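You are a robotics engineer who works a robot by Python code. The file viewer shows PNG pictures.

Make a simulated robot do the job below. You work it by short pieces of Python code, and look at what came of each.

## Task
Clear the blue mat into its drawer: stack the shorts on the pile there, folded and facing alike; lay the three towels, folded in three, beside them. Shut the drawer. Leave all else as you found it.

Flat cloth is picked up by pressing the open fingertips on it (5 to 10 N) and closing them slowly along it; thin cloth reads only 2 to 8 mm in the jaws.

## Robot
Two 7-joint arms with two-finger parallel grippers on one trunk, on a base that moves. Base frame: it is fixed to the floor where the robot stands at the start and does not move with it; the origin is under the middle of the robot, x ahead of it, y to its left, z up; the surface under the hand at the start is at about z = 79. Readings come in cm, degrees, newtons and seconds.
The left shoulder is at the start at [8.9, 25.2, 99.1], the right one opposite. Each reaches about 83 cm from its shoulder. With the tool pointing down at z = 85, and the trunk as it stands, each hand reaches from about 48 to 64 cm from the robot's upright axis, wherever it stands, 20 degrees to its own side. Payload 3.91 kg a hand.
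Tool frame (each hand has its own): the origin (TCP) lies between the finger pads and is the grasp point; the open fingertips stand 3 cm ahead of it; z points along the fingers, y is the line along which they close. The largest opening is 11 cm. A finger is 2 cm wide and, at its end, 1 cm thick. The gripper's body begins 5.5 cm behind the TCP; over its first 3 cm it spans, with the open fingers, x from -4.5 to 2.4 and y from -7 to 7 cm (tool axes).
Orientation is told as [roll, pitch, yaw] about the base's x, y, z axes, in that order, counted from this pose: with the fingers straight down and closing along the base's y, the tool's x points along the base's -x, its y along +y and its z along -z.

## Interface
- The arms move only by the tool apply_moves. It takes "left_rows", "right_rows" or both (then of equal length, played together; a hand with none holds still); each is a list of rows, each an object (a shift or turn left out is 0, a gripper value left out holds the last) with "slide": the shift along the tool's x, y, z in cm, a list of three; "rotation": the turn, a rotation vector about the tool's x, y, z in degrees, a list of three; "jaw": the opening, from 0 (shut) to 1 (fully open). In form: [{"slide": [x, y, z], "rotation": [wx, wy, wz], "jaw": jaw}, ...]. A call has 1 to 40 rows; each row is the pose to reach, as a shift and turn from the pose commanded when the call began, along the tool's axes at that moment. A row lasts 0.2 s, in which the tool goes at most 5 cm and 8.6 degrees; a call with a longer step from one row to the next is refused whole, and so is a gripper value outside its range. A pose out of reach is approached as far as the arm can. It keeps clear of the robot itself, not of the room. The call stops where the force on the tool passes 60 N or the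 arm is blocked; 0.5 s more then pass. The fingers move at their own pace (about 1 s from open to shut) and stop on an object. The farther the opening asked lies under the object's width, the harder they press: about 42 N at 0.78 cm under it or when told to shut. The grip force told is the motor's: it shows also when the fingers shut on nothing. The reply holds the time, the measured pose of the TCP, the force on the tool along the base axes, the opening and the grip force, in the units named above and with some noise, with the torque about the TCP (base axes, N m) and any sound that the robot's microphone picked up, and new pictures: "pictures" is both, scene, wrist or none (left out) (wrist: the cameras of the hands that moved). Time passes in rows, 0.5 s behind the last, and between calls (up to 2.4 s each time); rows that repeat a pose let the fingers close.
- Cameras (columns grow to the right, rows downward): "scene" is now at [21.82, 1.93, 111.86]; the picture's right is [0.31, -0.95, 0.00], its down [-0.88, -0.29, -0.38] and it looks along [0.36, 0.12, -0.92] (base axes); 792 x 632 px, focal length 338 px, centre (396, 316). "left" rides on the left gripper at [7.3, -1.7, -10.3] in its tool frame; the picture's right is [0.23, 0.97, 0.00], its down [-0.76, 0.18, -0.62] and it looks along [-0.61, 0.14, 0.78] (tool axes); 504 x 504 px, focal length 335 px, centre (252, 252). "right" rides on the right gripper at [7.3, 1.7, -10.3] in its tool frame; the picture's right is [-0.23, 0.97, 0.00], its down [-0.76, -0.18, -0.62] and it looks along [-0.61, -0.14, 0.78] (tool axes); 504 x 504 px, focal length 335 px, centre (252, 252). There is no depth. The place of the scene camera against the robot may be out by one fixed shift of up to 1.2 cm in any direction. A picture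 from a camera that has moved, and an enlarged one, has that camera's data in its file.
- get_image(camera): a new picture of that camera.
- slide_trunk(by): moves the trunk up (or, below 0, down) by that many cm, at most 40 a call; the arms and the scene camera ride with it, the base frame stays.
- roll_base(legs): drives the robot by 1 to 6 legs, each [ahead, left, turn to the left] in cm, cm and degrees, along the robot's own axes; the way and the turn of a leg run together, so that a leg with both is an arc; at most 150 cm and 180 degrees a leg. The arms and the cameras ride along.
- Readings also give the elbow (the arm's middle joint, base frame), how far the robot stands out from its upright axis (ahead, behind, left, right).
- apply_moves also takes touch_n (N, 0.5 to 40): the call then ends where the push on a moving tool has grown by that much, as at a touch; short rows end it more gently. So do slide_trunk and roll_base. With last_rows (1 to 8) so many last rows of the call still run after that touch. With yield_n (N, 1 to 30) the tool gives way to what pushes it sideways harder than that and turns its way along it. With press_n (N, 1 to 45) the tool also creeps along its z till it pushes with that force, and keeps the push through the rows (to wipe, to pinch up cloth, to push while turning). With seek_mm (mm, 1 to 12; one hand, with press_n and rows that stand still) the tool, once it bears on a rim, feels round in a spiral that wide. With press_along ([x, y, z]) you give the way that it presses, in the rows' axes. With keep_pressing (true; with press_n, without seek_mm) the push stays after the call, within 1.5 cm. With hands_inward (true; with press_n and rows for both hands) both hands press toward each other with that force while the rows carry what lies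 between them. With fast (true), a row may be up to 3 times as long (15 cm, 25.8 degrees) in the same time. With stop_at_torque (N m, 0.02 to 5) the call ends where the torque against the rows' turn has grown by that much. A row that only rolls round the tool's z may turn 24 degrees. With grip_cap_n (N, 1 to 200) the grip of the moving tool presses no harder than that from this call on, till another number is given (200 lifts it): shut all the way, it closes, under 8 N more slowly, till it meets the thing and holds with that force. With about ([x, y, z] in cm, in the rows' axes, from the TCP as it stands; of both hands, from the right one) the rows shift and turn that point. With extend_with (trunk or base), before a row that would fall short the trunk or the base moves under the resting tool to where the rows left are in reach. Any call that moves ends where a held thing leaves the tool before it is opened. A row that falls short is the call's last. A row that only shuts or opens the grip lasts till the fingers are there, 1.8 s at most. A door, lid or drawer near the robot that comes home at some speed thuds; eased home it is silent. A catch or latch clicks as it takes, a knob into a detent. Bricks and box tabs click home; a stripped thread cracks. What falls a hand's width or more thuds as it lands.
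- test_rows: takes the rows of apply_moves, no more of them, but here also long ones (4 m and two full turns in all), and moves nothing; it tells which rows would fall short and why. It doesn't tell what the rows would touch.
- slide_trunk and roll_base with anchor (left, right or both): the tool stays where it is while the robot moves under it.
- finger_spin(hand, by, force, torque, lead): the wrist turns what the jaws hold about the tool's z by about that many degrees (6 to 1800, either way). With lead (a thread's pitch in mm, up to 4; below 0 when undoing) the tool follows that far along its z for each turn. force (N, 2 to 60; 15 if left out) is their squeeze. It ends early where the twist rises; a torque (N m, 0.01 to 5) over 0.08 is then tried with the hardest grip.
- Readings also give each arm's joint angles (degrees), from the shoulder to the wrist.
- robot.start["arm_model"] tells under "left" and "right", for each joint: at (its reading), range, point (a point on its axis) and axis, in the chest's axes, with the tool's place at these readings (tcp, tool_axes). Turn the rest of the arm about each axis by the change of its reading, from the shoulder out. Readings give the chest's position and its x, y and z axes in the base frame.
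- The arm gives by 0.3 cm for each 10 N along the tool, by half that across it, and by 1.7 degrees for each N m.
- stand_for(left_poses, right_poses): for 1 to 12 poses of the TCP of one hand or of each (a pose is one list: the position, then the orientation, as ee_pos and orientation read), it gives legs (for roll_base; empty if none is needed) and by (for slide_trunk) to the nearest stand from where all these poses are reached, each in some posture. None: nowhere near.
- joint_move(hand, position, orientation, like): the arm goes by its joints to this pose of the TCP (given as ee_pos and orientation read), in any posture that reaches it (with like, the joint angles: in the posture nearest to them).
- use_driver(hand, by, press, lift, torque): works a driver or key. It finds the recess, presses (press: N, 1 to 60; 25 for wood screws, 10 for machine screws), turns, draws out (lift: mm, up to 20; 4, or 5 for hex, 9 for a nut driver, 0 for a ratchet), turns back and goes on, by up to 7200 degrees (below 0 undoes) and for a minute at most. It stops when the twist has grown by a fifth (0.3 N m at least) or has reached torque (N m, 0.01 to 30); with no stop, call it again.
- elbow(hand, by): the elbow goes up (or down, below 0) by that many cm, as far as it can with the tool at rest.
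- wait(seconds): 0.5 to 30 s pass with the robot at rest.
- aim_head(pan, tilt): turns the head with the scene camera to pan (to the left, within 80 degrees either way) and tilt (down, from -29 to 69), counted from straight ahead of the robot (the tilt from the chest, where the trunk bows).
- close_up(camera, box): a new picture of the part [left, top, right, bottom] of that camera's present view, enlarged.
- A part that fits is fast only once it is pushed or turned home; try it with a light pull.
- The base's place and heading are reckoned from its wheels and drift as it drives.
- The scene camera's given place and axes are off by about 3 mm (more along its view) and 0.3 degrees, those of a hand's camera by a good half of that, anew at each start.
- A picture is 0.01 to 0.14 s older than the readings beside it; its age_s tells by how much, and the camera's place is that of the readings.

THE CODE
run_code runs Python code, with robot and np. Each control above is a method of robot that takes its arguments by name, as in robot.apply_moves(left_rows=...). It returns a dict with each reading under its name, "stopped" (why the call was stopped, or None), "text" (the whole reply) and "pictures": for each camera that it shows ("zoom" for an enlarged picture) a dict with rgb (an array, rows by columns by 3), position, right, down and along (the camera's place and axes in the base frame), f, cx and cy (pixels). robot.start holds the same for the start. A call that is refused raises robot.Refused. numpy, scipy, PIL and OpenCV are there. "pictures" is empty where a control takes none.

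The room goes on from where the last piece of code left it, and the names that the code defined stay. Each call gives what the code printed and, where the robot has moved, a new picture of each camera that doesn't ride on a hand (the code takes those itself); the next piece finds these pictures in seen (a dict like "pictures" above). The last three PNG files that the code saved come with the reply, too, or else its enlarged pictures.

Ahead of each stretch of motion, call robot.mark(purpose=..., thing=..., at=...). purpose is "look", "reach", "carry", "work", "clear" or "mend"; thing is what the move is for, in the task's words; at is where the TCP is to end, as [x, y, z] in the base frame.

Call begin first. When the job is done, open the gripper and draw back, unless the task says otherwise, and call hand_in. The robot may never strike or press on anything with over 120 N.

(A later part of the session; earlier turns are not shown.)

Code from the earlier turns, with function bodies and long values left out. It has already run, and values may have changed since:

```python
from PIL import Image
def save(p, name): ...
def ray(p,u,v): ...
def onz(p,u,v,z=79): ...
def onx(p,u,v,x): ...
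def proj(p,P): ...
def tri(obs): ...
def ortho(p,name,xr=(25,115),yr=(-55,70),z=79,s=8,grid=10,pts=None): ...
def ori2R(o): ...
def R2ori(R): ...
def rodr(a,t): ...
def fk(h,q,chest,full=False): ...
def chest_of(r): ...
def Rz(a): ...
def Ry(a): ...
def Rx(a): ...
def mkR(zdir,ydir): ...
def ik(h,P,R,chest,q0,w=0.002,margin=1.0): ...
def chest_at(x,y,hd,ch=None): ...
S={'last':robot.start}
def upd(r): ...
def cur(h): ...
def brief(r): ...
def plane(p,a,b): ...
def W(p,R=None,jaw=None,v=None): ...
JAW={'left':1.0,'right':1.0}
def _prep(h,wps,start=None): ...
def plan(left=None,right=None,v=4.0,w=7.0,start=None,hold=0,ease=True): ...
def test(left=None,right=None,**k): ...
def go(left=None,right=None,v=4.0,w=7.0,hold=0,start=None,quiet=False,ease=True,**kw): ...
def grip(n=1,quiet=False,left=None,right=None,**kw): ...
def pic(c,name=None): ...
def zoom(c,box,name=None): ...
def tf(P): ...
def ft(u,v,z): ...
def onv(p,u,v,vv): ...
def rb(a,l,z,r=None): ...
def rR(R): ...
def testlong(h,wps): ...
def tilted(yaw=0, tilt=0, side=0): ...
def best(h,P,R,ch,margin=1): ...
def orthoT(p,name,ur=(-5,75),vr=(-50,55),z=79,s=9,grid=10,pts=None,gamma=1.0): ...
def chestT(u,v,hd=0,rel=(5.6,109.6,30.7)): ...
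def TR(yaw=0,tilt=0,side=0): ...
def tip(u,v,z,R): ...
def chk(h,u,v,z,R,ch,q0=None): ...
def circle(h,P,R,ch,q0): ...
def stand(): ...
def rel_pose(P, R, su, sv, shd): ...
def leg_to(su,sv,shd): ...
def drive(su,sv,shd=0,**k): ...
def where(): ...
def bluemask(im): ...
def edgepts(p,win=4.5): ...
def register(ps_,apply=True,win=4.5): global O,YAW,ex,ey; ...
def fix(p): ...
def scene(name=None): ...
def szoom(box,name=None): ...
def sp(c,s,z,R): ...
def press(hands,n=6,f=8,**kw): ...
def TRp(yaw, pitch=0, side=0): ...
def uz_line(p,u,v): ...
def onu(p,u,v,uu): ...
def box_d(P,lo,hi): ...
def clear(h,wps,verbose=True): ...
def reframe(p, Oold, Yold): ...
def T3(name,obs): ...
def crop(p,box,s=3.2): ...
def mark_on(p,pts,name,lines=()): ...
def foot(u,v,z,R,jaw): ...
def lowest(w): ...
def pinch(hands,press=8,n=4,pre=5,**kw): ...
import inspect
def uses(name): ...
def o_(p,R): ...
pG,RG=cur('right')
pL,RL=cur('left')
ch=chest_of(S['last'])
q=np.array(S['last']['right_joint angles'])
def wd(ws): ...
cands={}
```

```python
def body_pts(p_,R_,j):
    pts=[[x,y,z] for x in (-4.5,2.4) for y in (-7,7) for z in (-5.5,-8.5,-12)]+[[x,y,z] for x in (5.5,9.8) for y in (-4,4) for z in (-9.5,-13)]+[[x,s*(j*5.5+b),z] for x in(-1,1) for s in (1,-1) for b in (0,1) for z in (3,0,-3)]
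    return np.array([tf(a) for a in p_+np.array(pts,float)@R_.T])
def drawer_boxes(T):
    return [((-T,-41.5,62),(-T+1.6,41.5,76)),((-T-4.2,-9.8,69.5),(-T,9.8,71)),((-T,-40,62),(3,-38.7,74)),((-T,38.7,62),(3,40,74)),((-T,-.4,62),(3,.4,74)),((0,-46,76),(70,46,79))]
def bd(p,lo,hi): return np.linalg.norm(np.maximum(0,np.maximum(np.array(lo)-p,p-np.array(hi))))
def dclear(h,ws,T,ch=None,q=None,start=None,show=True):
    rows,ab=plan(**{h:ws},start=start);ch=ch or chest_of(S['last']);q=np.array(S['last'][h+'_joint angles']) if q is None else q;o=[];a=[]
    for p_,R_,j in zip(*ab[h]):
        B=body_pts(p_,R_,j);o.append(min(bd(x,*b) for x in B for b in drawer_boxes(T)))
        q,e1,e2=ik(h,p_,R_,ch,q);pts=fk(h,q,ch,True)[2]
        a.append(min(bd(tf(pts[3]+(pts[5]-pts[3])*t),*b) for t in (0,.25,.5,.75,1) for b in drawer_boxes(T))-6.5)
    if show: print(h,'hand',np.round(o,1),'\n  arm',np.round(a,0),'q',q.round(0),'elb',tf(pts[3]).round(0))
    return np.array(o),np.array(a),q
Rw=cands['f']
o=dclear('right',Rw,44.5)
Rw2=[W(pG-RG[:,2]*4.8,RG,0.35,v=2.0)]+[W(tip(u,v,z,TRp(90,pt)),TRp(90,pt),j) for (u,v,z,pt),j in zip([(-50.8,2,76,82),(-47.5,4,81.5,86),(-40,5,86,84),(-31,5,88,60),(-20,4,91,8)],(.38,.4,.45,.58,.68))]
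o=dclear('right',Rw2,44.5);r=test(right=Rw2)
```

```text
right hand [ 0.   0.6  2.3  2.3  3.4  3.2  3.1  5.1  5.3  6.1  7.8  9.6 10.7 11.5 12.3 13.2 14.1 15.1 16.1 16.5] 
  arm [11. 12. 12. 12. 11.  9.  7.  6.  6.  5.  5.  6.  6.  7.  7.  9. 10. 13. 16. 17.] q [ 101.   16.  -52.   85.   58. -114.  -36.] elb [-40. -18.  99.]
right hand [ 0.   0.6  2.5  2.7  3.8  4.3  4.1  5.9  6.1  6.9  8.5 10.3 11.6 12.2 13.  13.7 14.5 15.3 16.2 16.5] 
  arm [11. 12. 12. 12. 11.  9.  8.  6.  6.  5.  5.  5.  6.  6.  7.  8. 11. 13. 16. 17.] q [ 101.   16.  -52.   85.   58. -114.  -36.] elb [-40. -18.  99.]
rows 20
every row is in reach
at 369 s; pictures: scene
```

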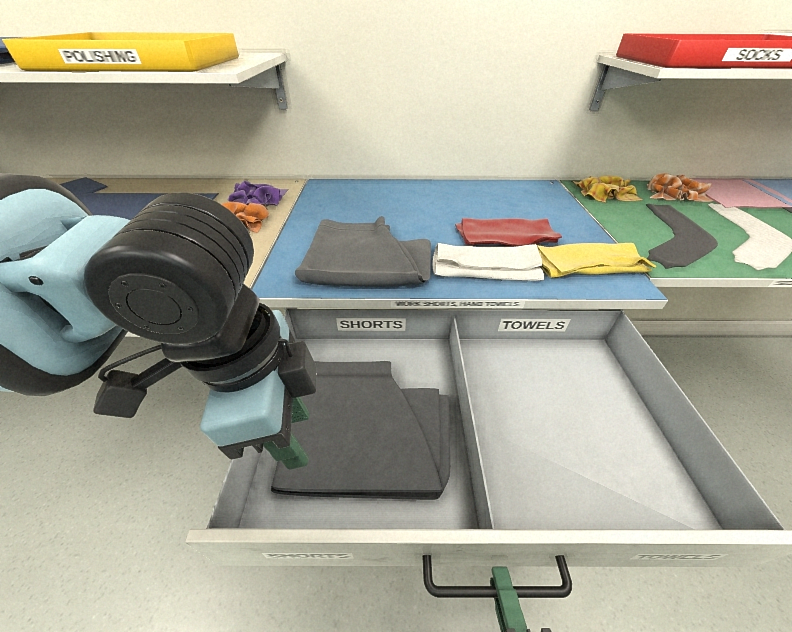

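```python
RLc=TRp(-90,8)
Lw=[W(pL,RL),W(pL,RL),W(pL,RL),W(tip(-37,24.5,91,RL),RL,0.42),W(tip(-30,24.5,91,TRp(-86,4)),TRp(-86,4),0.55),W(tip(-20,24.5,91,RLc),RLc,0.68)]
JAW['right']=0.35
r=test(right=Rw2,left=Lw)
JAW['right']=0.0
if 'every row' in r['text']:
    robot.mark(purpose="clear",thing="drawer handle",at=[float(a) for a in Rw2[-1]['p']])
    grip(right=0.35,quiet=True)
    r=go(right=Rw2,left=Lw)
    where()
```

```text
rows 20
every row is in reach
t 375.3 stopped: None | base [-42.23, 32.31, -3.6] trunk [-35.0, 16.4] chest [-36.58, 31.83, 109.61]
  left [17.29, 38.92, 93.92] [8.1, -0.2, -93.6] F [3.7, 2.8, 0.2] w 7.44 gf 0.1 q [123.6, 23.8, -87.0, 85.0, 85.2, -90.3, -28.9] elb [-1.08, 65.61, 110.28]
  right [15.74, 18.27, 94.59] [-8.2, 0.2, 86.2] F [0.3, 1.3, -0.1] w 7.46 gf 0.0 q [100.9, 15.1, -50.9, 85.5, 57.2, -115.3, -36.5] elb [-5.4, -1.8, 99.19]
  >> left joints allow a turn about the tool's z of: [140.0, -200.0]
  >> right joints allow a turn about the tool's z of: [200.0, -140.0]
left tip [-19.88  24.55  90.95] elbow [-40.  50. 110.]
right tip [-20.09   3.85  91.62] elbow [-40. -18.  99.]
at 375 s; pictures: scene
```

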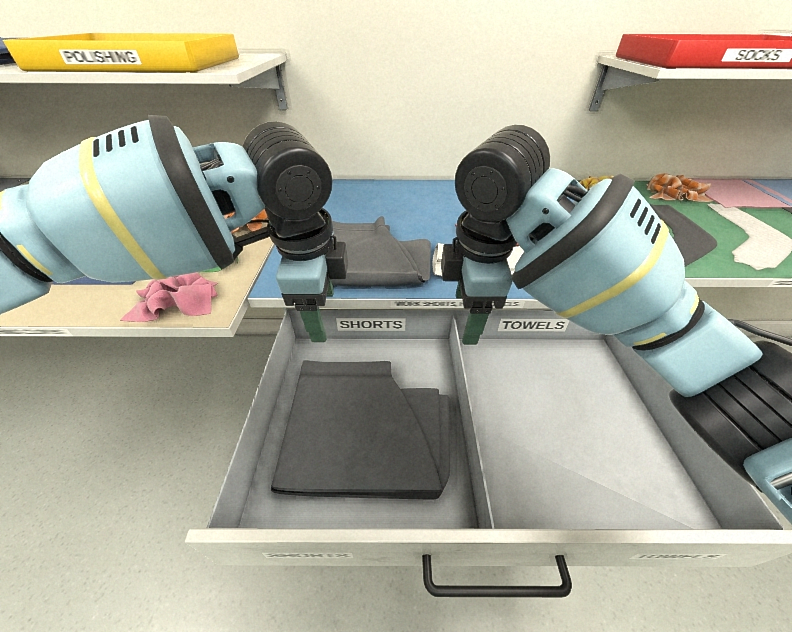

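```python
sB=scene()
orthoT(sB,'o.png',ur=(-50,5),vr=(-45,45),z=66.5,s=10,grid=5)
# drawer front top edge, handle, for later reference
for nm,px,z in (('front top outer L',(187,543),76),('front top inner L',(189,531),76),('handle L',(428,590),70.2),('handle R',(567,590),70.2)):
    print(nm,tf(onz(sB,*px,z)) if True else None)
```

```text
front top outer L [-45.05  39.78  76.  ]
front top inner L [-43.73  40.13  76.  ]
handle L [-48.68   9.54  70.2 ]
handle R [-48.64  -8.3   70.2 ]
at 375 s; pictures: o.png
```

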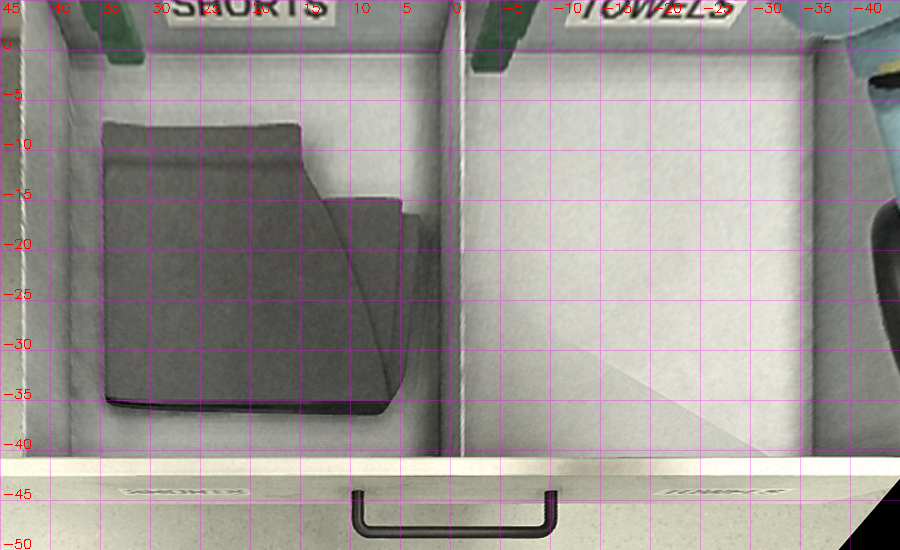

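```python
print(tf(sB['position']),sB['along'],np.degrees(np.arcsin(-sB['along'][2])))
robot.mark(purpose="look",thing="drawer and shorts",at=[float(a) for a in cur('right')[0]])
r=upd(robot.aim_head(pan=0,tilt=60))
sC=scene();print(tf(sC['position']),np.degrees(np.arcsin(-sC['along'][2])))
```

```text
[-57.37  13.63 125.42] [ 0.74 -0.05 -0.67] 42.08250277406514
[-59.35  13.62 122.82] 59.985632904620715
at 377 s; pictures: scene
```

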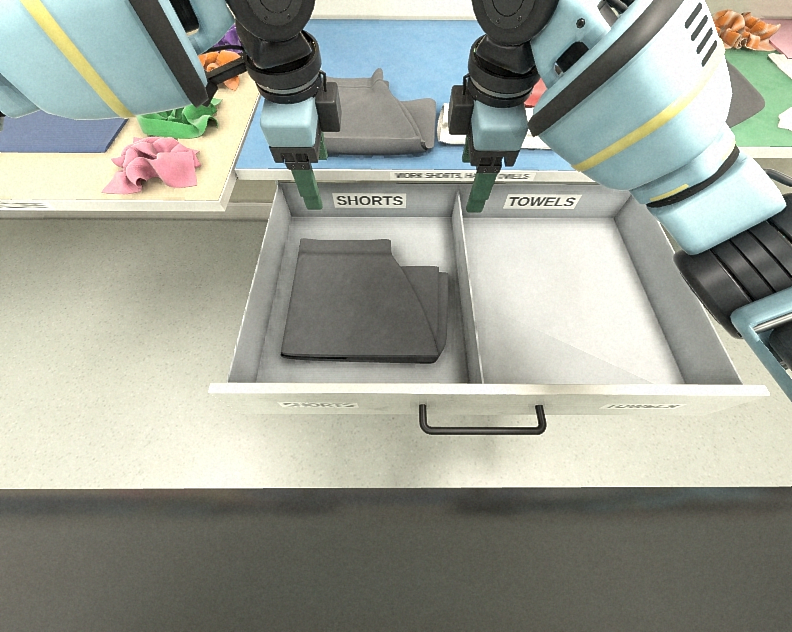

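```python
robot.mark(purpose="reach",thing="shorts",at=[float(a) for a in tip(6.5,11.5,79,TRp(90,8))])
r=drive(-64.5,20,0)
sC=scene();x=register(sC,apply=False);where()
pl=pic('left','l.png');pr=pic('right','r.png')
```

```text
t 378.3 stopped: None | base [-27.0, 37.16, -3.3] trunk [-35.0, 16.4] chest [-21.35, 37.01, 109.63]
  left [32.45, 44.16, 93.9] [8.1, -0.2, -93.4] F [3.9, 2.6, 0.2] w 7.44 gf 0.1 q [123.6, 23.8, -87.0, 85.0, 85.2, -90.3, -28.9] elb [14.01, 70.81, 110.28]
  right [30.98, 23.52, 94.55] [-8.2, 0.2, 86.3] F [0.4, 0.7, 0.1] w 7.46 gf 0.1 q [100.8, 15.1, -50.9, 85.6, 57.1, -115.2, -36.5] elb [9.8, 3.4, 99.19]
  stand [-64.4  20.    0.4]
register du -0.36 dv -0.11 dyaw -0.33 {'L': (15, 15), 'R': (0, 0), 'F': (65, 70), 'B': (31, 42)}
left tip [-5.08 30.76 90.93] elbow [-26.  56. 110.]
right tip [-5.22 10.06 91.58] elbow [-25. -11.  99.]
at 378 s; pictures: scene, l.png, r.png
```

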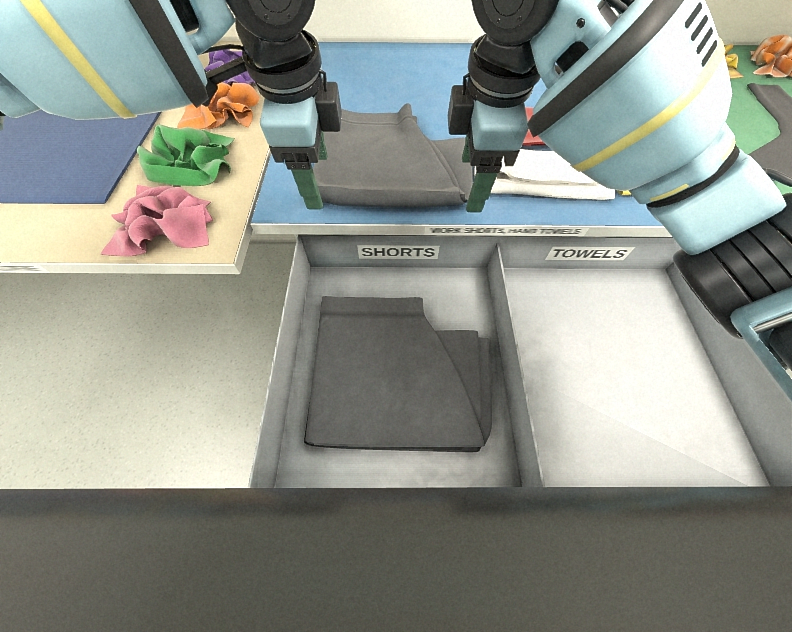

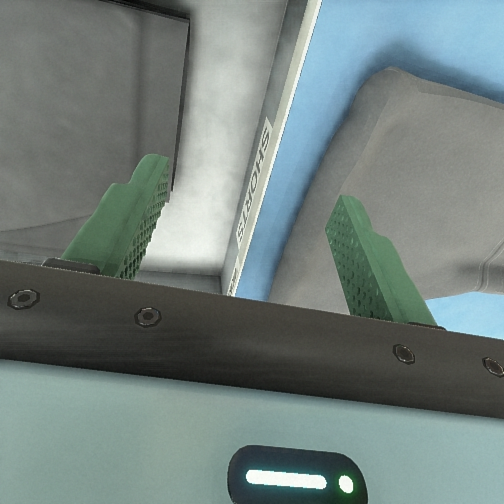

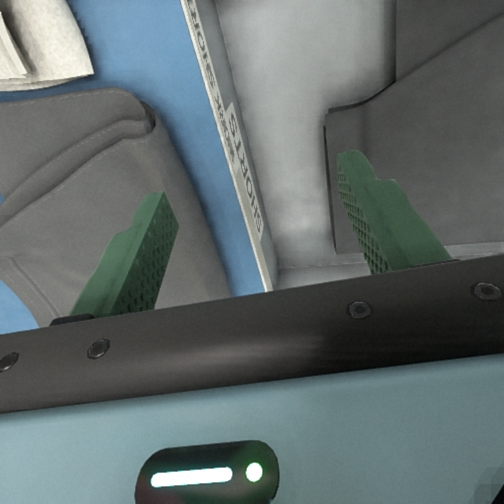

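```python
register(sC)
a=orthoT(pl,None,ur=(-12,22),vr=(0,42),z=80.5,s=14,grid=5)
b=orthoT(pr,None,ur=(-12,22),vr=(0,42),z=80.5,s=14,grid=5)
Image.fromarray(np.hstack([a,b])).save('o.png')
zC=szoom([290,90,510,230],'zC.png')
orthoT(zC,'o2.png',ur=(-4,42),vr=(-2,44),z=80,s=14,grid=5)
where()
```

```text
register du -0.36 dv -0.11 dyaw -0.33 {'L': (15, 15), 'R': (0, 0), 'F': (65, 70), 'B': (31, 42)}
left tip [-4.9  30.85 90.93] elbow [-26.  56. 110.]
right tip [-4.92 10.15 91.58] elbow [-25. -11.  99.]
at 378 s; pictures: o.png, zC.png, o2.png
```

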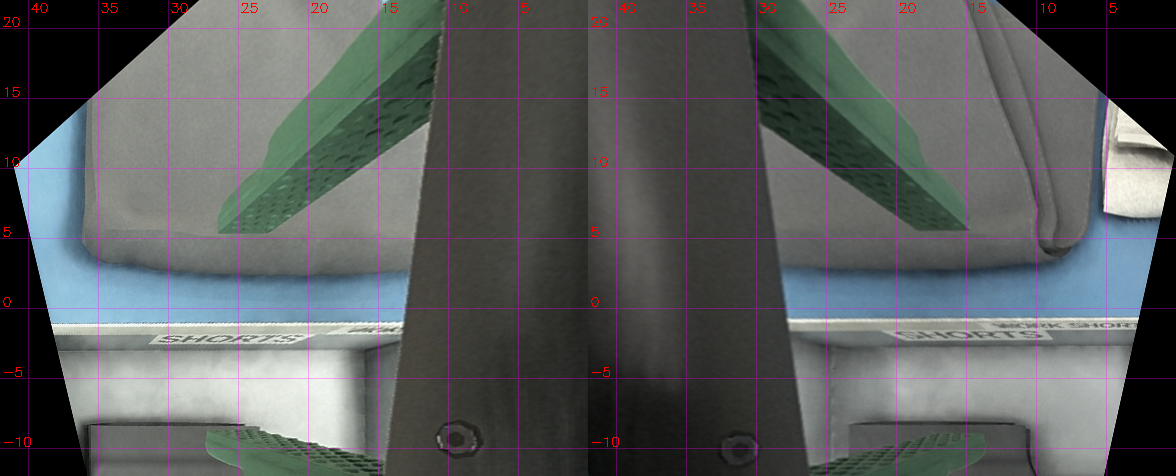

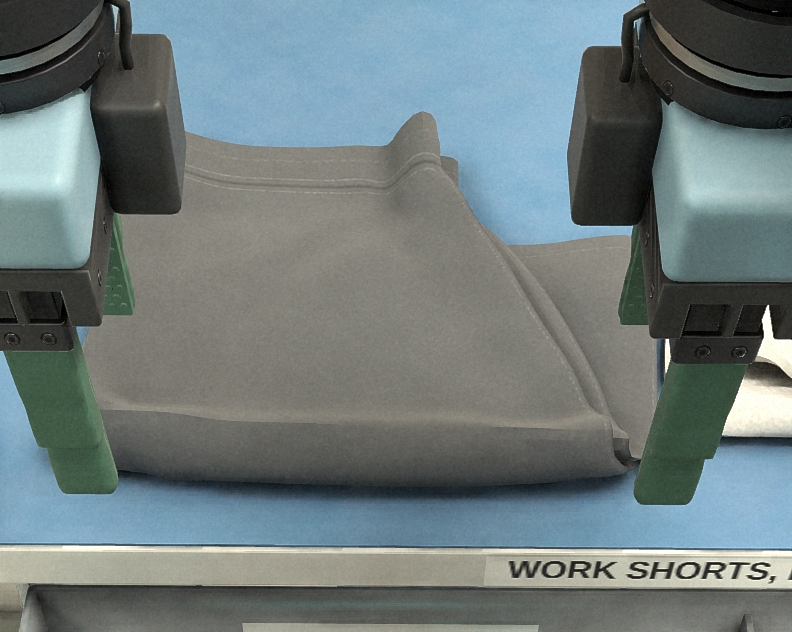

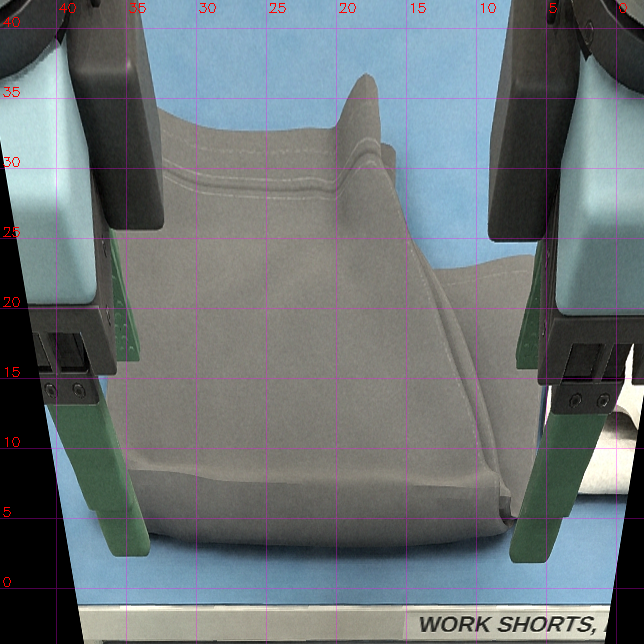

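```python
PIT=4
RLp=TRp(-90,PIT);RRp=TRp(90,PIT)
vL,vR=32.0,12.4;uP=6.4
Lw=[W(tip(2.5,31.6,87.5,RLp),RLp,0.68),W(tip(uP-.1,vL,83,RLp),RLp,0.68,v=2.5),W(tip(uP,vL,80.6,RLp),RLp,0.68,v=1.5)]
Rw=[W(tip(2.5,11.8,88,RRp),RRp,0.68),W(tip(uP-.1,vR,83.5,RRp),RRp,0.68,v=2.5),W(tip(uP,vR,81.1,RRp),RRp,0.68,v=1.5)]
r=test(left=Lw,right=Rw)
path=[(6.4,0,79.3,4),(6,0,92,10),(0,-.7,108,16),(-8,-1.3,98,10),(-20,-1.3,84,5),(-33,-1.3,68.5,0)]
print(testlong('left',Lw+[W(tip(u,vL+dv,z,TRp(-90,pt)),TRp(-90,pt)) for u,dv,z,pt in path])['text'])
print(testlong('right',Rw+[W(tip(u,vR+dv,z,TRp(90,pt)),TRp(90,pt)) for u,dv,z,pt in path])['text'])
o=dclear('right',Rw,44.5);o=dclear('left',Lw,44.5)
```

```text
rows 8
every row is in reach
every row is in reach
every row is in reach
right hand [12.3 10.6  8.7  6.8  5.1  3.6  2.3  1.8] 
  arm [21. 22. 22. 22. 21. 19. 18. 18.] q [110.  -8. -57.  19.  52. -87. -66.] elb [-24.   2. 104.]
left hand [11.7 10.   8.1  6.3  4.6  3.1  1.8  1.3] 
  arm [27. 25. 24. 22. 20. 19. 18. 17.] q [115.   1. -89.  28.  85. -82. -63.] elb [-24.  43. 105.]
at 378 s; pictures: scene
```

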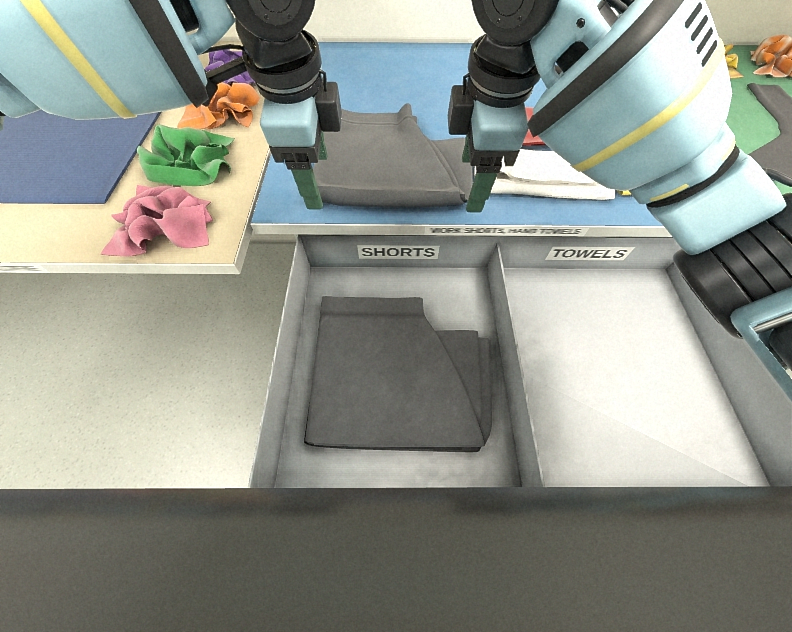

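```python
PIT=5
RLp=TRp(-90,PIT);RRp=TRp(90,PIT)
Lw=[W(tip(2.5,31.6,87.5,RLp),RLp,0.68),W(tip(uP-.1,vL,83.3,RLp),RLp,0.68,v=2.5),W(tip(uP,vL,80.6,RLp),RLp,0.68,v=1.2)]
Rw=[W(tip(2.5,11.8,88,RRp),RRp,0.68),W(tip(uP-.1,vR,83.8,RRp),RRp,0.68,v=2.5),W(tip(uP,vR,81.1,RRp),RRp,0.68,v=1.2)]
r=test(left=Lw,right=Rw)
if 'every row' in r['text']:
    r=go(left=Lw,right=Rw);where()
    pl=pic('left','l.png');pr=pic('right','r.png')
```

```text
rows 8
every row is in reach
t 380.1 stopped: None | base [-26.96, 37.18, -3.3] trunk [-35.0, 16.4] chest [-21.34, 37.01, 109.5]
  left [43.92, 44.47, 83.66] [5.1, -0.1, -93.9] F [4.1, 2.8, 0.4] w 7.44 gf 0.1 q [114.6, 3.0, -87.6, 32.7, 82.4, -81.4, -60.5] elb [14.89, 58.9, 104.99]
  right [42.55, 24.96, 84.09] [-5.1, 0.0, 86.2] F [0.4, 1.3, 0.1] w 7.46 gf 0.0 q [109.6, -4.3, -62.2, 26.5, 57.1, -87.6, -62.2] elb [11.7, 14.92, 103.39]
  >> left joints allow a turn about the tool's z of: [110.0, -230.0]
  >> right joints allow a turn about the tool's z of: [240.0, -110.0]
left tip [ 6.36 31.96 80.67] elbow [-24.  44. 105.]
right tip [ 6.36 12.41 81.1 ] elbow [-24.   0. 103.]
at 380 s; pictures: scene, l.png, r.png
```

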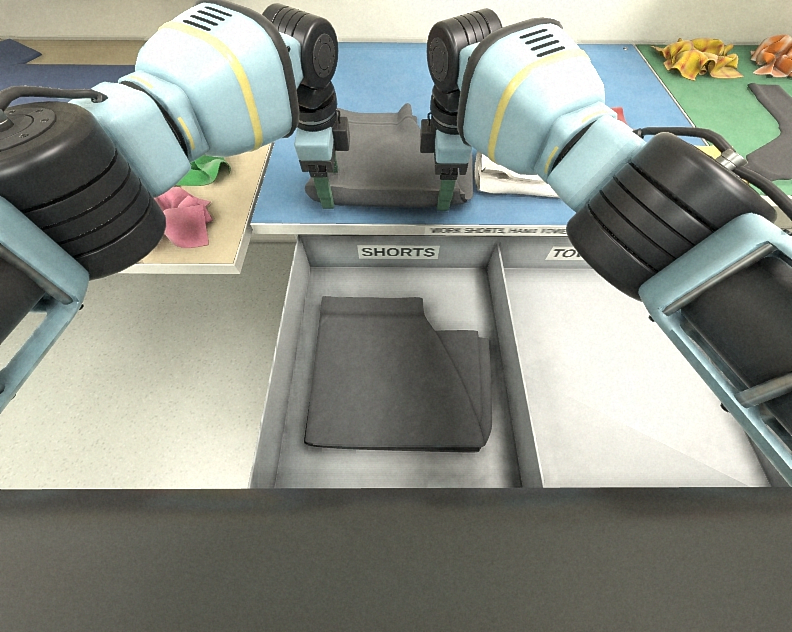

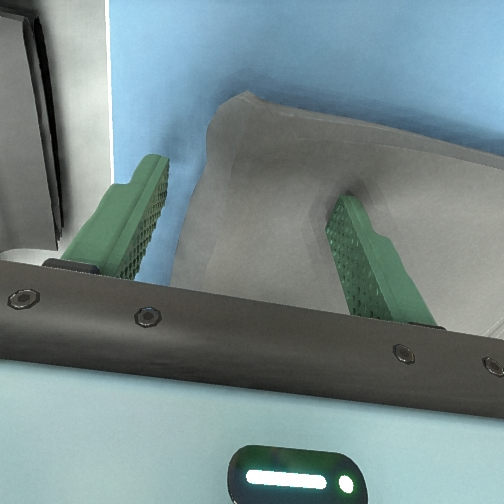

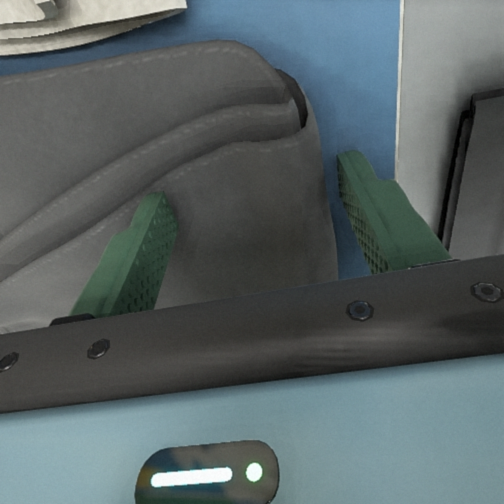

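```python
r=pinch(['left','right'],press=9,n=5,pre=6)
pl=pic('left','l.png');pr=pic('right','r.png')
z=szoom([280,90,500,230],'z.png')
```

```text
t 385.0 stopped: None | base [-26.96, 37.18, -3.3] trunk [-35.0, 16.4] chest [-21.48, 36.99, 109.51]
  left [44.17, 44.35, 82.37] [5.7, 0.0, -94.3] F [5.7, 0.6, 9.5] w 1.1 gf 37.5 q [113.3, 1.1, -87.0, 28.8, 81.3, -79.7, -62.8] elb [14.72, 57.81, 104.31]
  right [42.82, 25.1, 83.19] [-5.8, -0.1, 86.2] F [2.2, 3.1, 9.6] w 1.39 gf 41.2 q [109.4, -5.8, -61.8, 23.0, 56.3, -85.1, -63.7] elb [11.6, 15.79, 103.41]
  >> left joints allow a turn about the tool's z of: [110.0, -230.0]
  >> right joints allow a turn about the tool's z of: [240.0, -110.0]
left tip [ 6.65 31.86 79.38] elbow [-24.  43. 104.]
right tip [ 6.65 12.57 80.21] elbow [-24.   1. 103.]
at 385 s; pictures: scene, l.png, r.png, z.png
```

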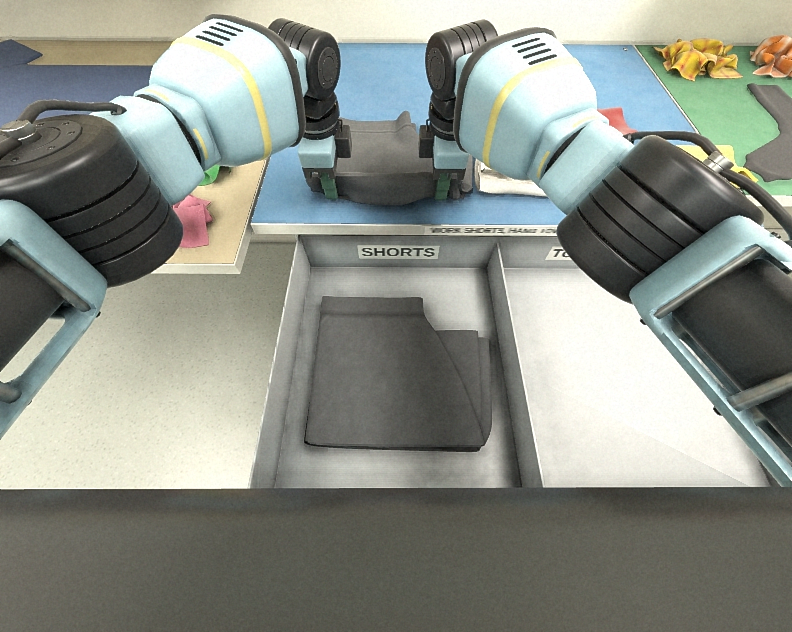

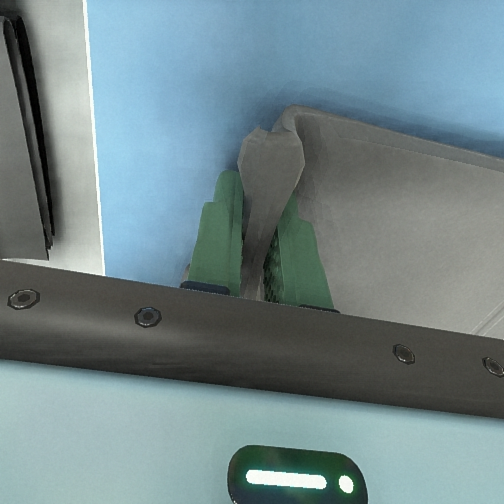

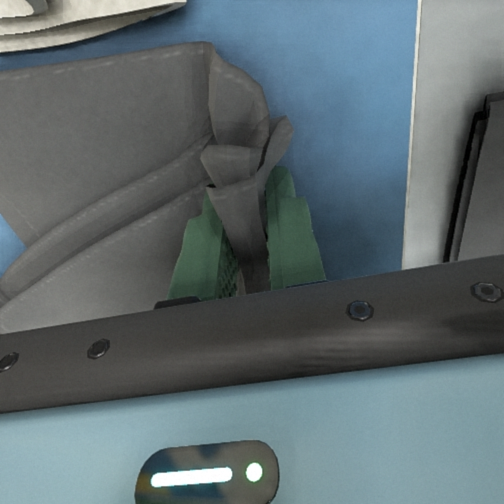

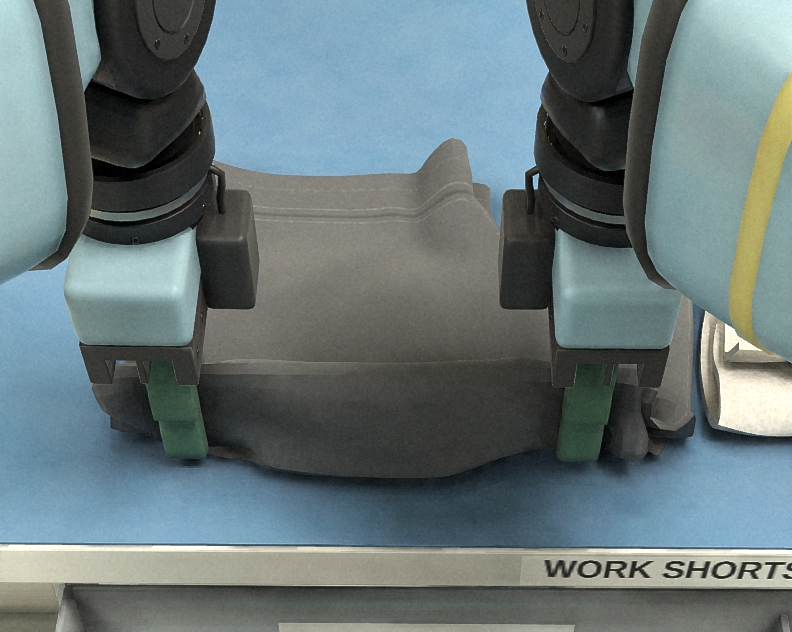

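```python
tL=tf(cur('left')[0]+3*cur('left')[1][:,2]);tR=tf(cur('right')[0]+3*cur('right')[1][:,2])
dz=0.55
def both(pts,vl,vr,j=0):
    L=[];Rr=[]
    for k,(u,dv,z,pt,*rest) in enumerate(pts):
        sp=rest[0] if rest else None; jj=rest[1] if len(rest)>1 else j
        L.append(W(tip(u,vl+dv,z,TRp(-90,pt)),TRp(-90,pt),jj,sp));Rr.append(W(tip(u,vr+dv,z+dz,TRp(90,pt)),TRp(90,pt),jj,sp))
    return L,Rr
vl,vr=tL[1]+.1,tR[1]-.1
Lw,Rw=both([(6.9,0,84,7,1.8),(6.5,-.2,92,10),(3.5,-.6,101.5,14),(-2.5,-1,105,14),(-8,-1.2,100,11)],vl,vr)
c1=clear('left',Lw);r=test(left=Lw,right=Rw,v=2.5)
if 'every row' in r['text'] and c1.min()>2.5:
    robot.mark(purpose="carry",thing="shorts",at=[float(a) for a in tip(-33,vr-1.2,68.5,TRp(90,0))])
    r=go(left=Lw,right=Rw,v=2.5);where()
    pl=pic('left','l.png');pr=pic('right','r.png')
```

```text
left shelf clearance [21. 20. 20. 20. 19. 19. 20. 21. 25. 28. 30. 31.] lowest elbow 105
rows 17
every row is in reach
t 388.9 stopped: None | base [-26.96, 37.18, -3.3] trunk [-35.0, 16.4] chest [-21.35, 36.99, 109.62]
  left [29.46, 44.33, 102.52] [10.4, 0.2, -93.8] F [4.2, 1.1, -1.1] w 1.08 gf 36.3 q [129.8, 25.2, -80.9, 90.9, 88.9, -98.7, -24.9] elb [13.38, 71.7, 114.0]
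  right [28.01, 24.78, 103.05] [-10.2, 0.0, 85.6] F [0.5, 2.2, -1.2] w 1.3 gf 36.3 q [128.9, 23.4, -78.6, 90.2, 88.1, -100.7, -22.6] elb [9.49, -0.58, 113.7]
  >> left joints allow a turn about the tool's z of: [140.0, -200.0]
  >> right joints allow a turn about the tool's z of: [190.0, -140.0]
left tip [-7.78 30.82 99.57] elbow [-26.  57. 114.]
right tip [ -7.87  11.2  100.1 ] elbow [-25. -15. 114.]
at 389 s; pictures: scene, l.png, r.png
```

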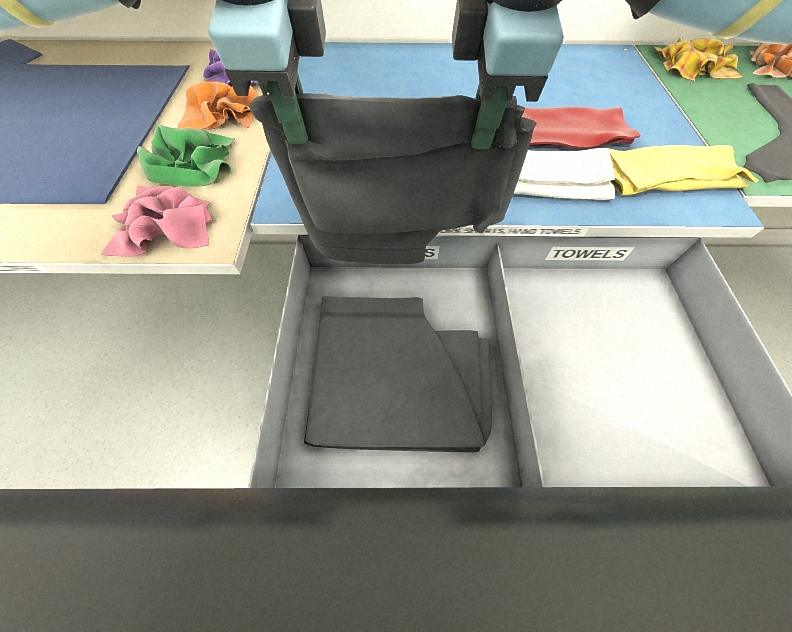

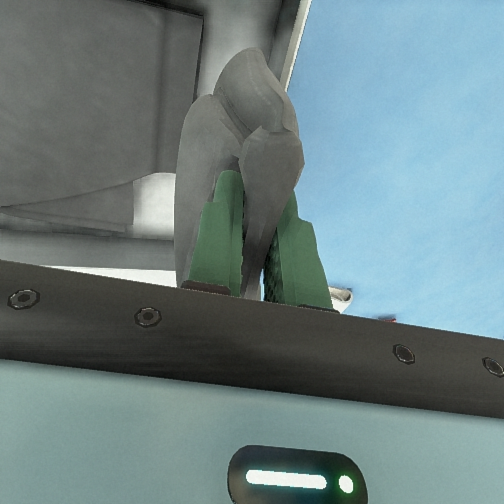

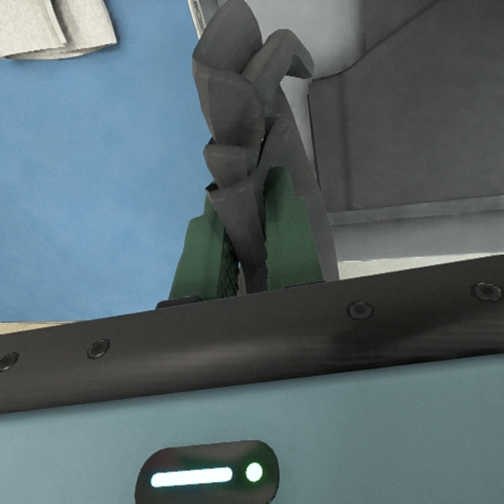

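```python
s1=scene()
z1=szoom([230,70,560,330],'z.png')
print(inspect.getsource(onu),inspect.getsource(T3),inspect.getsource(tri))
```

```text
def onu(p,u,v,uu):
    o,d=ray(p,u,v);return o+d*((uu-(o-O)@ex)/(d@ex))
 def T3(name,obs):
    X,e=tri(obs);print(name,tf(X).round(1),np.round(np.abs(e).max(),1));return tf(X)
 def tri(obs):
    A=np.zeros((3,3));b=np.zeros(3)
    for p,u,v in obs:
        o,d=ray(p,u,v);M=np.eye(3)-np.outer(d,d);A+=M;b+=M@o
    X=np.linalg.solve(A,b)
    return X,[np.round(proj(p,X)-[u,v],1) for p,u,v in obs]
at 389 s; pictures: z.png
```

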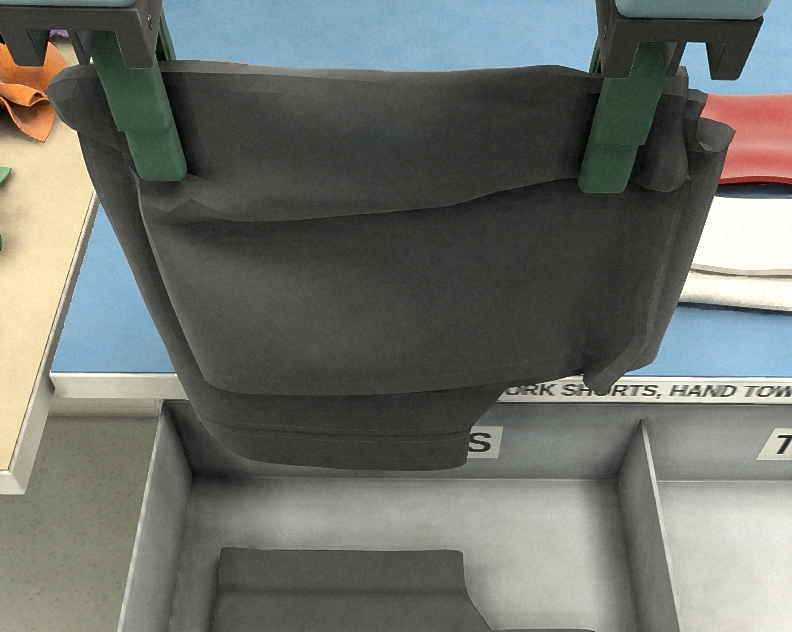

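```python
for nm,px in (('waist R',(465,464)),('waist mid',(360,469)),('waist L',(240,456)),('hem mid',(360,394)),('hem L',(210,383)),('hem R',(650,365)),('hem corner',(598,394)),('top mid',(380,72)),('top L',(50,90)),('top R',(733,130)),('ltip',(163,180)),('rtip',(603,192))):
    print(nm,[tf(onu(z1,*px,uu)).round(1).tolist() for uu in (-9,-7.5,-6)])
for nm,px in (('pile waist L',(221,548)),('pile waist R',(463,551))): print(nm,tf(onz(z1,*px,66.8)).round(1))
sq=szoom([290,280,510,470],'z2.png')
orthoT(sq,'o.png',ur=(-42,-2),vr=(-2,40),z=66.8,s=14,grid=5)
```

```text
waist R [[-9.0, 15.5, 79.5], [-7.5, 15.3, 77.7], [-6.0, 15.1, 75.9]]
waist mid [[-9.0, 22.6, 78.9], [-7.5, 22.8, 77.0], [-6.0, 22.9, 75.2]]
waist L [[-9.0, 30.6, 80.2], [-7.5, 31.1, 78.4], [-6.0, 31.6, 76.6]]
hem mid [[-9.0, 22.3, 86.1], [-7.5, 22.4, 84.6], [-6.0, 22.6, 83.0]]
hem L [[-9.0, 31.3, 86.9], [-7.5, 31.8, 85.4], [-6.0, 32.3, 83.9]]
hem R [[-9.0, 5.4, 88.7], [-7.5, 4.8, 87.2], [-6.0, 4.2, 85.7]]
hem corner [[-9.0, 7.9, 86.3], [-7.5, 7.4, 84.7], [-6.0, 6.9, 83.2]]
top mid [[-9.0, 20.8, 104.7], [-7.5, 20.8, 103.9], [-6.0, 20.8, 103.1]]
top L [[-9.0, 34.6, 103.9], [-7.5, 35.3, 103.1], [-6.0, 35.9, 102.3]]
top R [[-9.0, 5.5, 102.4], [-7.5, 4.9, 101.5], [-6.0, 4.3, 100.6]]
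ltip [[-9.0, 30.9, 99.9], [-7.5, 31.4, 98.9], [-6.0, 31.8, 97.9]]
rtip [[-9.0, 10.5, 99.4], [-7.5, 10.1, 98.4], [-6.0, 9.7, 97.4]]
pile waist L [-7.6 34.6 66.8]
pile waist R [-7.7 14.7 66.8]
at 389 s; pictures: z2.png, o.png
```

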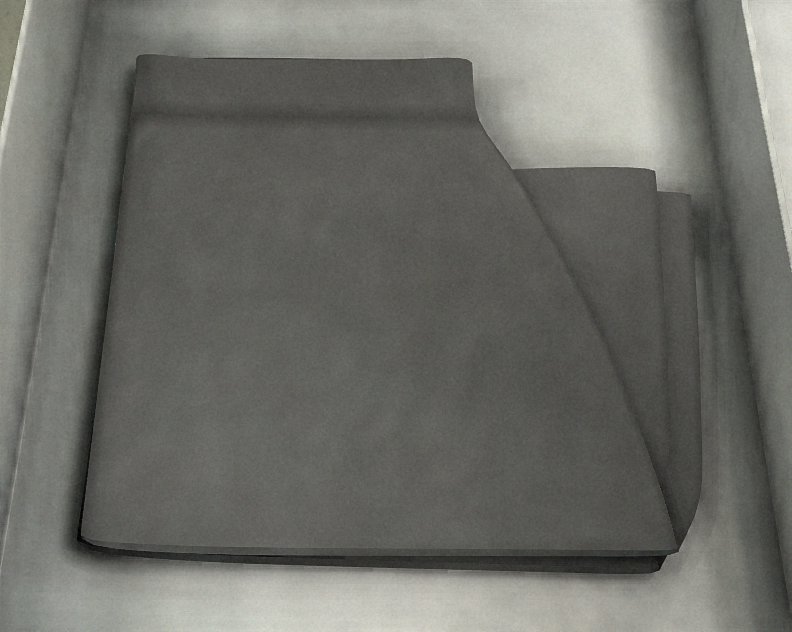

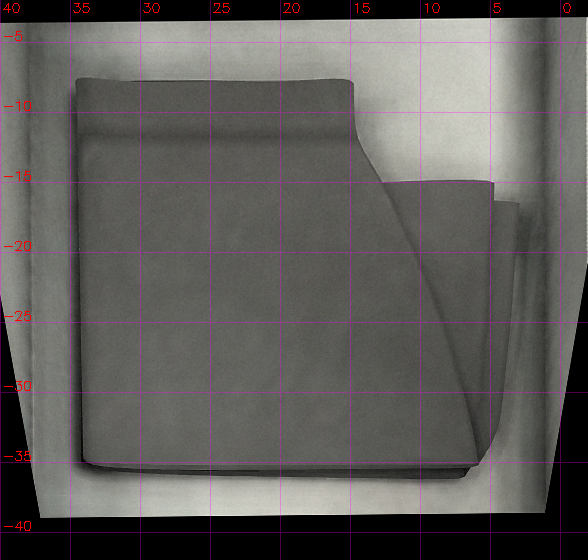

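```python
dv=-1.5
Lw,Rw=both([(-7.0,dv,93,11,2.2),(-8.0,dv,89.7,11,1.5),(-11.8,dv,86.0,12,1.5),(-17.4,dv,80.7,12,1.7),(-23.7,dv,74.8,12,1.7),(-28.8,dv,70.3,12,1.5),(-31,dv,68.5,12,1.0)],vl,vr)
r=test(left=Lw,right=Rw)
o1=dclear('left',Lw,44.9);o2=dclear('right',Rw,44.9)
if 'every row' in r['text'] and min(o1[0].min(),o2[0].min())>1.5:
    r=go(left=Lw,right=Rw);where()
    pl=pic('left','l.png');pr=pic('right','r.png')
    z=szoom([280,270,520,480],'z.png')
```

```text
rows 27
every row is in reach
left hand [20.4 18.1 16.2 14.7 13.6 12.8 12.5 12.6 12.9 13.2 12.3 11.4 10.5  9.7  8.9  8.3  7.8  7.4  7.3  7.2  7.2  7.2  6.7  5.6  4.7  4.   3.7] 
  arm [36. 34. 32. 30. 29. 28. 27. 27. 27. 26. 25. 24. 23. 22. 21. 20. 19. 18. 17. 16. 15. 14. 13. 12. 11. 10. 10.] q [  96.   32. -107.  131.   43.  -86.   15.] elb [-30.  60.  95.]
right hand [20.9 18.6 16.7 15.2 14.1 13.3 12.9 13.  13.2 13.5 14.1 13.4 12.6 11.8 11.2 10.6 10.2  9.8  9.6  9.6  9.6  8.1  6.8  5.7  4.8  4.   3.7] 
  arm [35. 34. 32. 31. 29. 28. 28. 27. 27. 26. 26. 25. 24. 23. 22. 20. 19. 18. 17. 16. 15. 14. 13. 12. 11. 10. 10.] q [  95.   30. -105.  131.   44.  -89.   17.] elb [-29. -19.  95.]
t 395.1 stopped: None | base [-26.96, 37.18, -3.3] trunk [-35.0, 16.4] chest [-21.42, 37.0, 109.62]
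  left [6.11, 45.49, 71.85] [12.2, -0.3, -93.9] F [6.1, 4.2, 9.4] w 1.08 gf 37.0 q [96.4, 31.6, -106.3, 131.8, 43.1, -86.6, 15.9] elb [9.59, 75.39, 95.51]
  right [4.99, 26.04, 72.38] [-12.8, -0.1, 86.2] F [3.2, -0.4, 8.5] w 1.3 gf 37.1 q [95.6, 30.1, -104.6, 131.7, 43.3, -88.9, 17.0] elb [4.99, -3.99, 95.0]
  >> left joints allow a turn about the tool's z of: [220.0, -240.0]
  >> right joints allow a turn about the tool's z of: [200.0, -230.0]
left tip [-31.06  30.32  68.92] elbow [-30.  60.  96.]
right tip [-30.79  10.86  69.45] elbow [-29. -19.  95.]
at 396 s; pictures: scene, l.png, r.png, z.png
```

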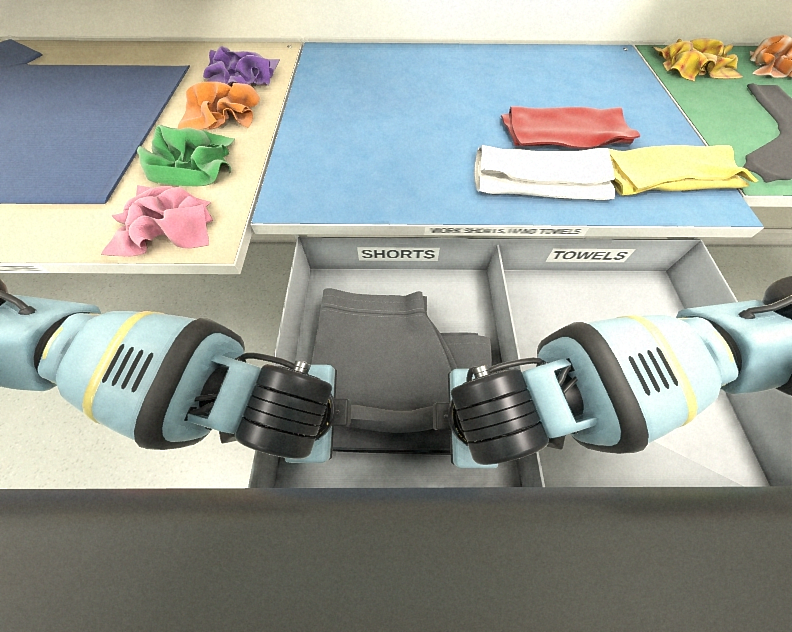

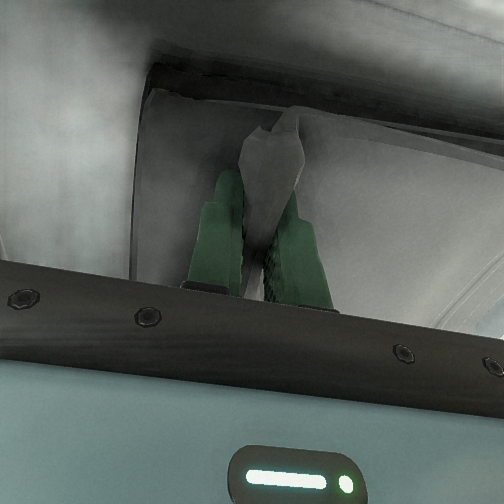

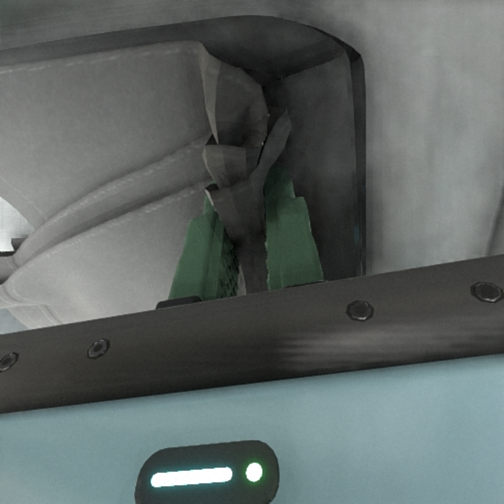

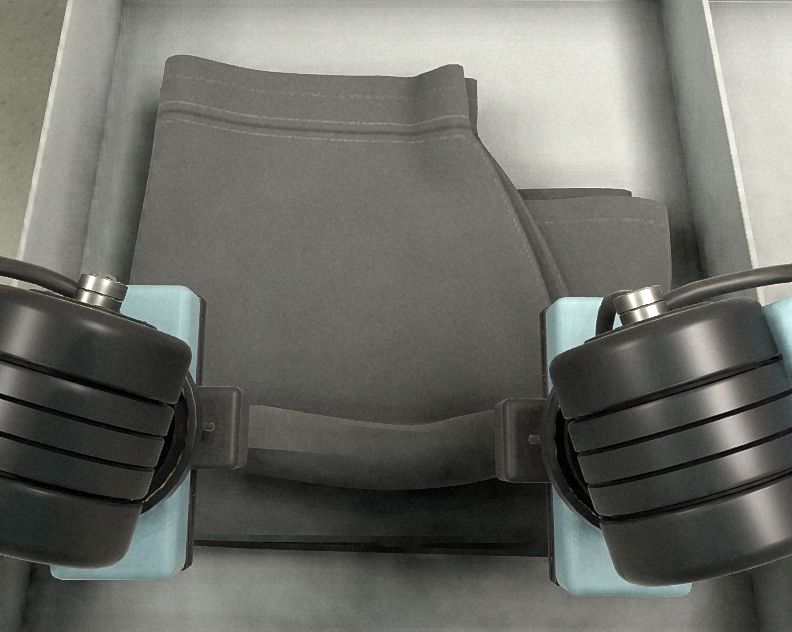

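```python
Lw,Rw=both([(-31.1,dv,69.5,11,0.4,0.26),(-32.6,dv,69.9,9,0.8,0.4),(-35.4,dv,70.4,6,1.0,0.42),(-35.8,dv,74,4,1.8,0.42),(-30,dv,81,4,3,0.42)],vl,vr)
JL=dict(JAW);JAW['left']=JAW['right']=0.1
r=test(left=Lw,right=Rw)
o1=dclear('left',Lw,44.9);o2=dclear('right',Rw,44.9)
rows,ab=plan(left=Lw,right=Rw);print(np.round(ab['left'][2],2))
JAW.update(JL)
```

```text
rows 13
every row is in reach
left hand [3.6 3.7 3.4 2.8 2.2 1.8 2.1 3.5 4.  4.7 6.5 9.2 9.9] 
  arm [10. 11. 11. 11. 11. 11. 11. 12. 14. 16. 18. 21. 22.] q [108.  33. -90. 135.  74. -93.  11.] elb [-28.  61. 102.]
right hand [ 3.8  3.9  3.6  3.1  2.6  2.4  2.6  3.9  4.1  4.6  6.5  9.7 11.3] 
  arm [11. 11. 11. 11. 11. 11. 11. 12. 14. 16. 19. 21. 22.] q [107.  31. -88. 135.  74. -96.  13.] elb [-27. -20. 101.]
[0.15 0.24 0.32 0.39 0.41 0.41 0.42 0.42 0.42 0.42 0.42 0.42 0.42]
at 398 s; pictures: scene
```

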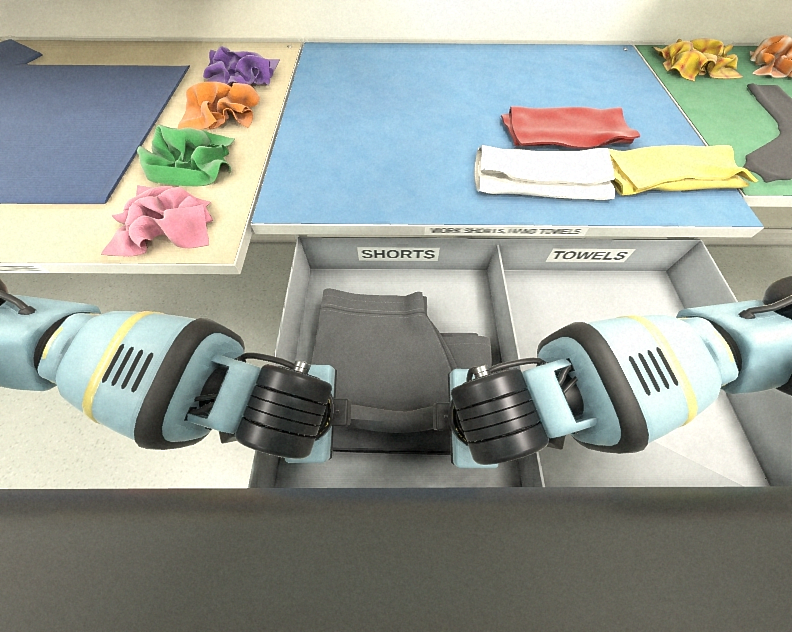

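```python
Lw,Rw=both([(-31.1,dv,69.9,11,0.4,0.28),(-32.6,dv,70.3,9,0.8,0.4),(-35.4,dv,70.8,6,1.0,0.42),(-35.8,dv,74.5,4,1.8,0.42),(-30,dv,81,4,3,0.42)],vl,vr)
robot.mark(purpose="clear",thing="shorts",at=[float(a) for a in Rw[-1]['p']])
grip(left=0.19,right=0.2,quiet=True)
r=go(left=Lw,right=Rw);where()
pl=pic('left','l.png');pr=pic('right','r.png')
z=szoom([280,270,520,480],'z.png')
```

```text
t 402.7 stopped: None | base [-26.96, 37.18, -3.3] trunk [-35.0, 16.5] chest [-21.37, 36.99, 109.56]
  left [7.7, 45.52, 83.57] [3.7, 0.0, -93.9] F [4.0, 2.6, 0.2] w 4.61 gf 0.1 q [107.9, 33.2, -90.3, 134.8, 73.4, -93.1, 10.7] elb [11.51, 76.1, 101.91]
  right [6.32, 26.09, 84.08] [-3.1, 0.2, 86.2] F [0.7, 0.7, 0.4] w 4.61 gf 0.0 q [106.3, 31.0, -87.7, 133.9, 74.4, -95.7, 12.3] elb [7.11, -4.5, 101.1]
  >> left joints allow a turn about the tool's z of: [190.0, -170.0]
  >> right joints allow a turn about the tool's z of: [160.0, -190.0]
left tip [-29.92  30.48  80.58] elbow [-28.  61. 102.]
right tip [-29.97  10.99  81.08] elbow [-27. -19. 101.]
at 403 s; pictures: scene, l.png, r.png, z.png
```

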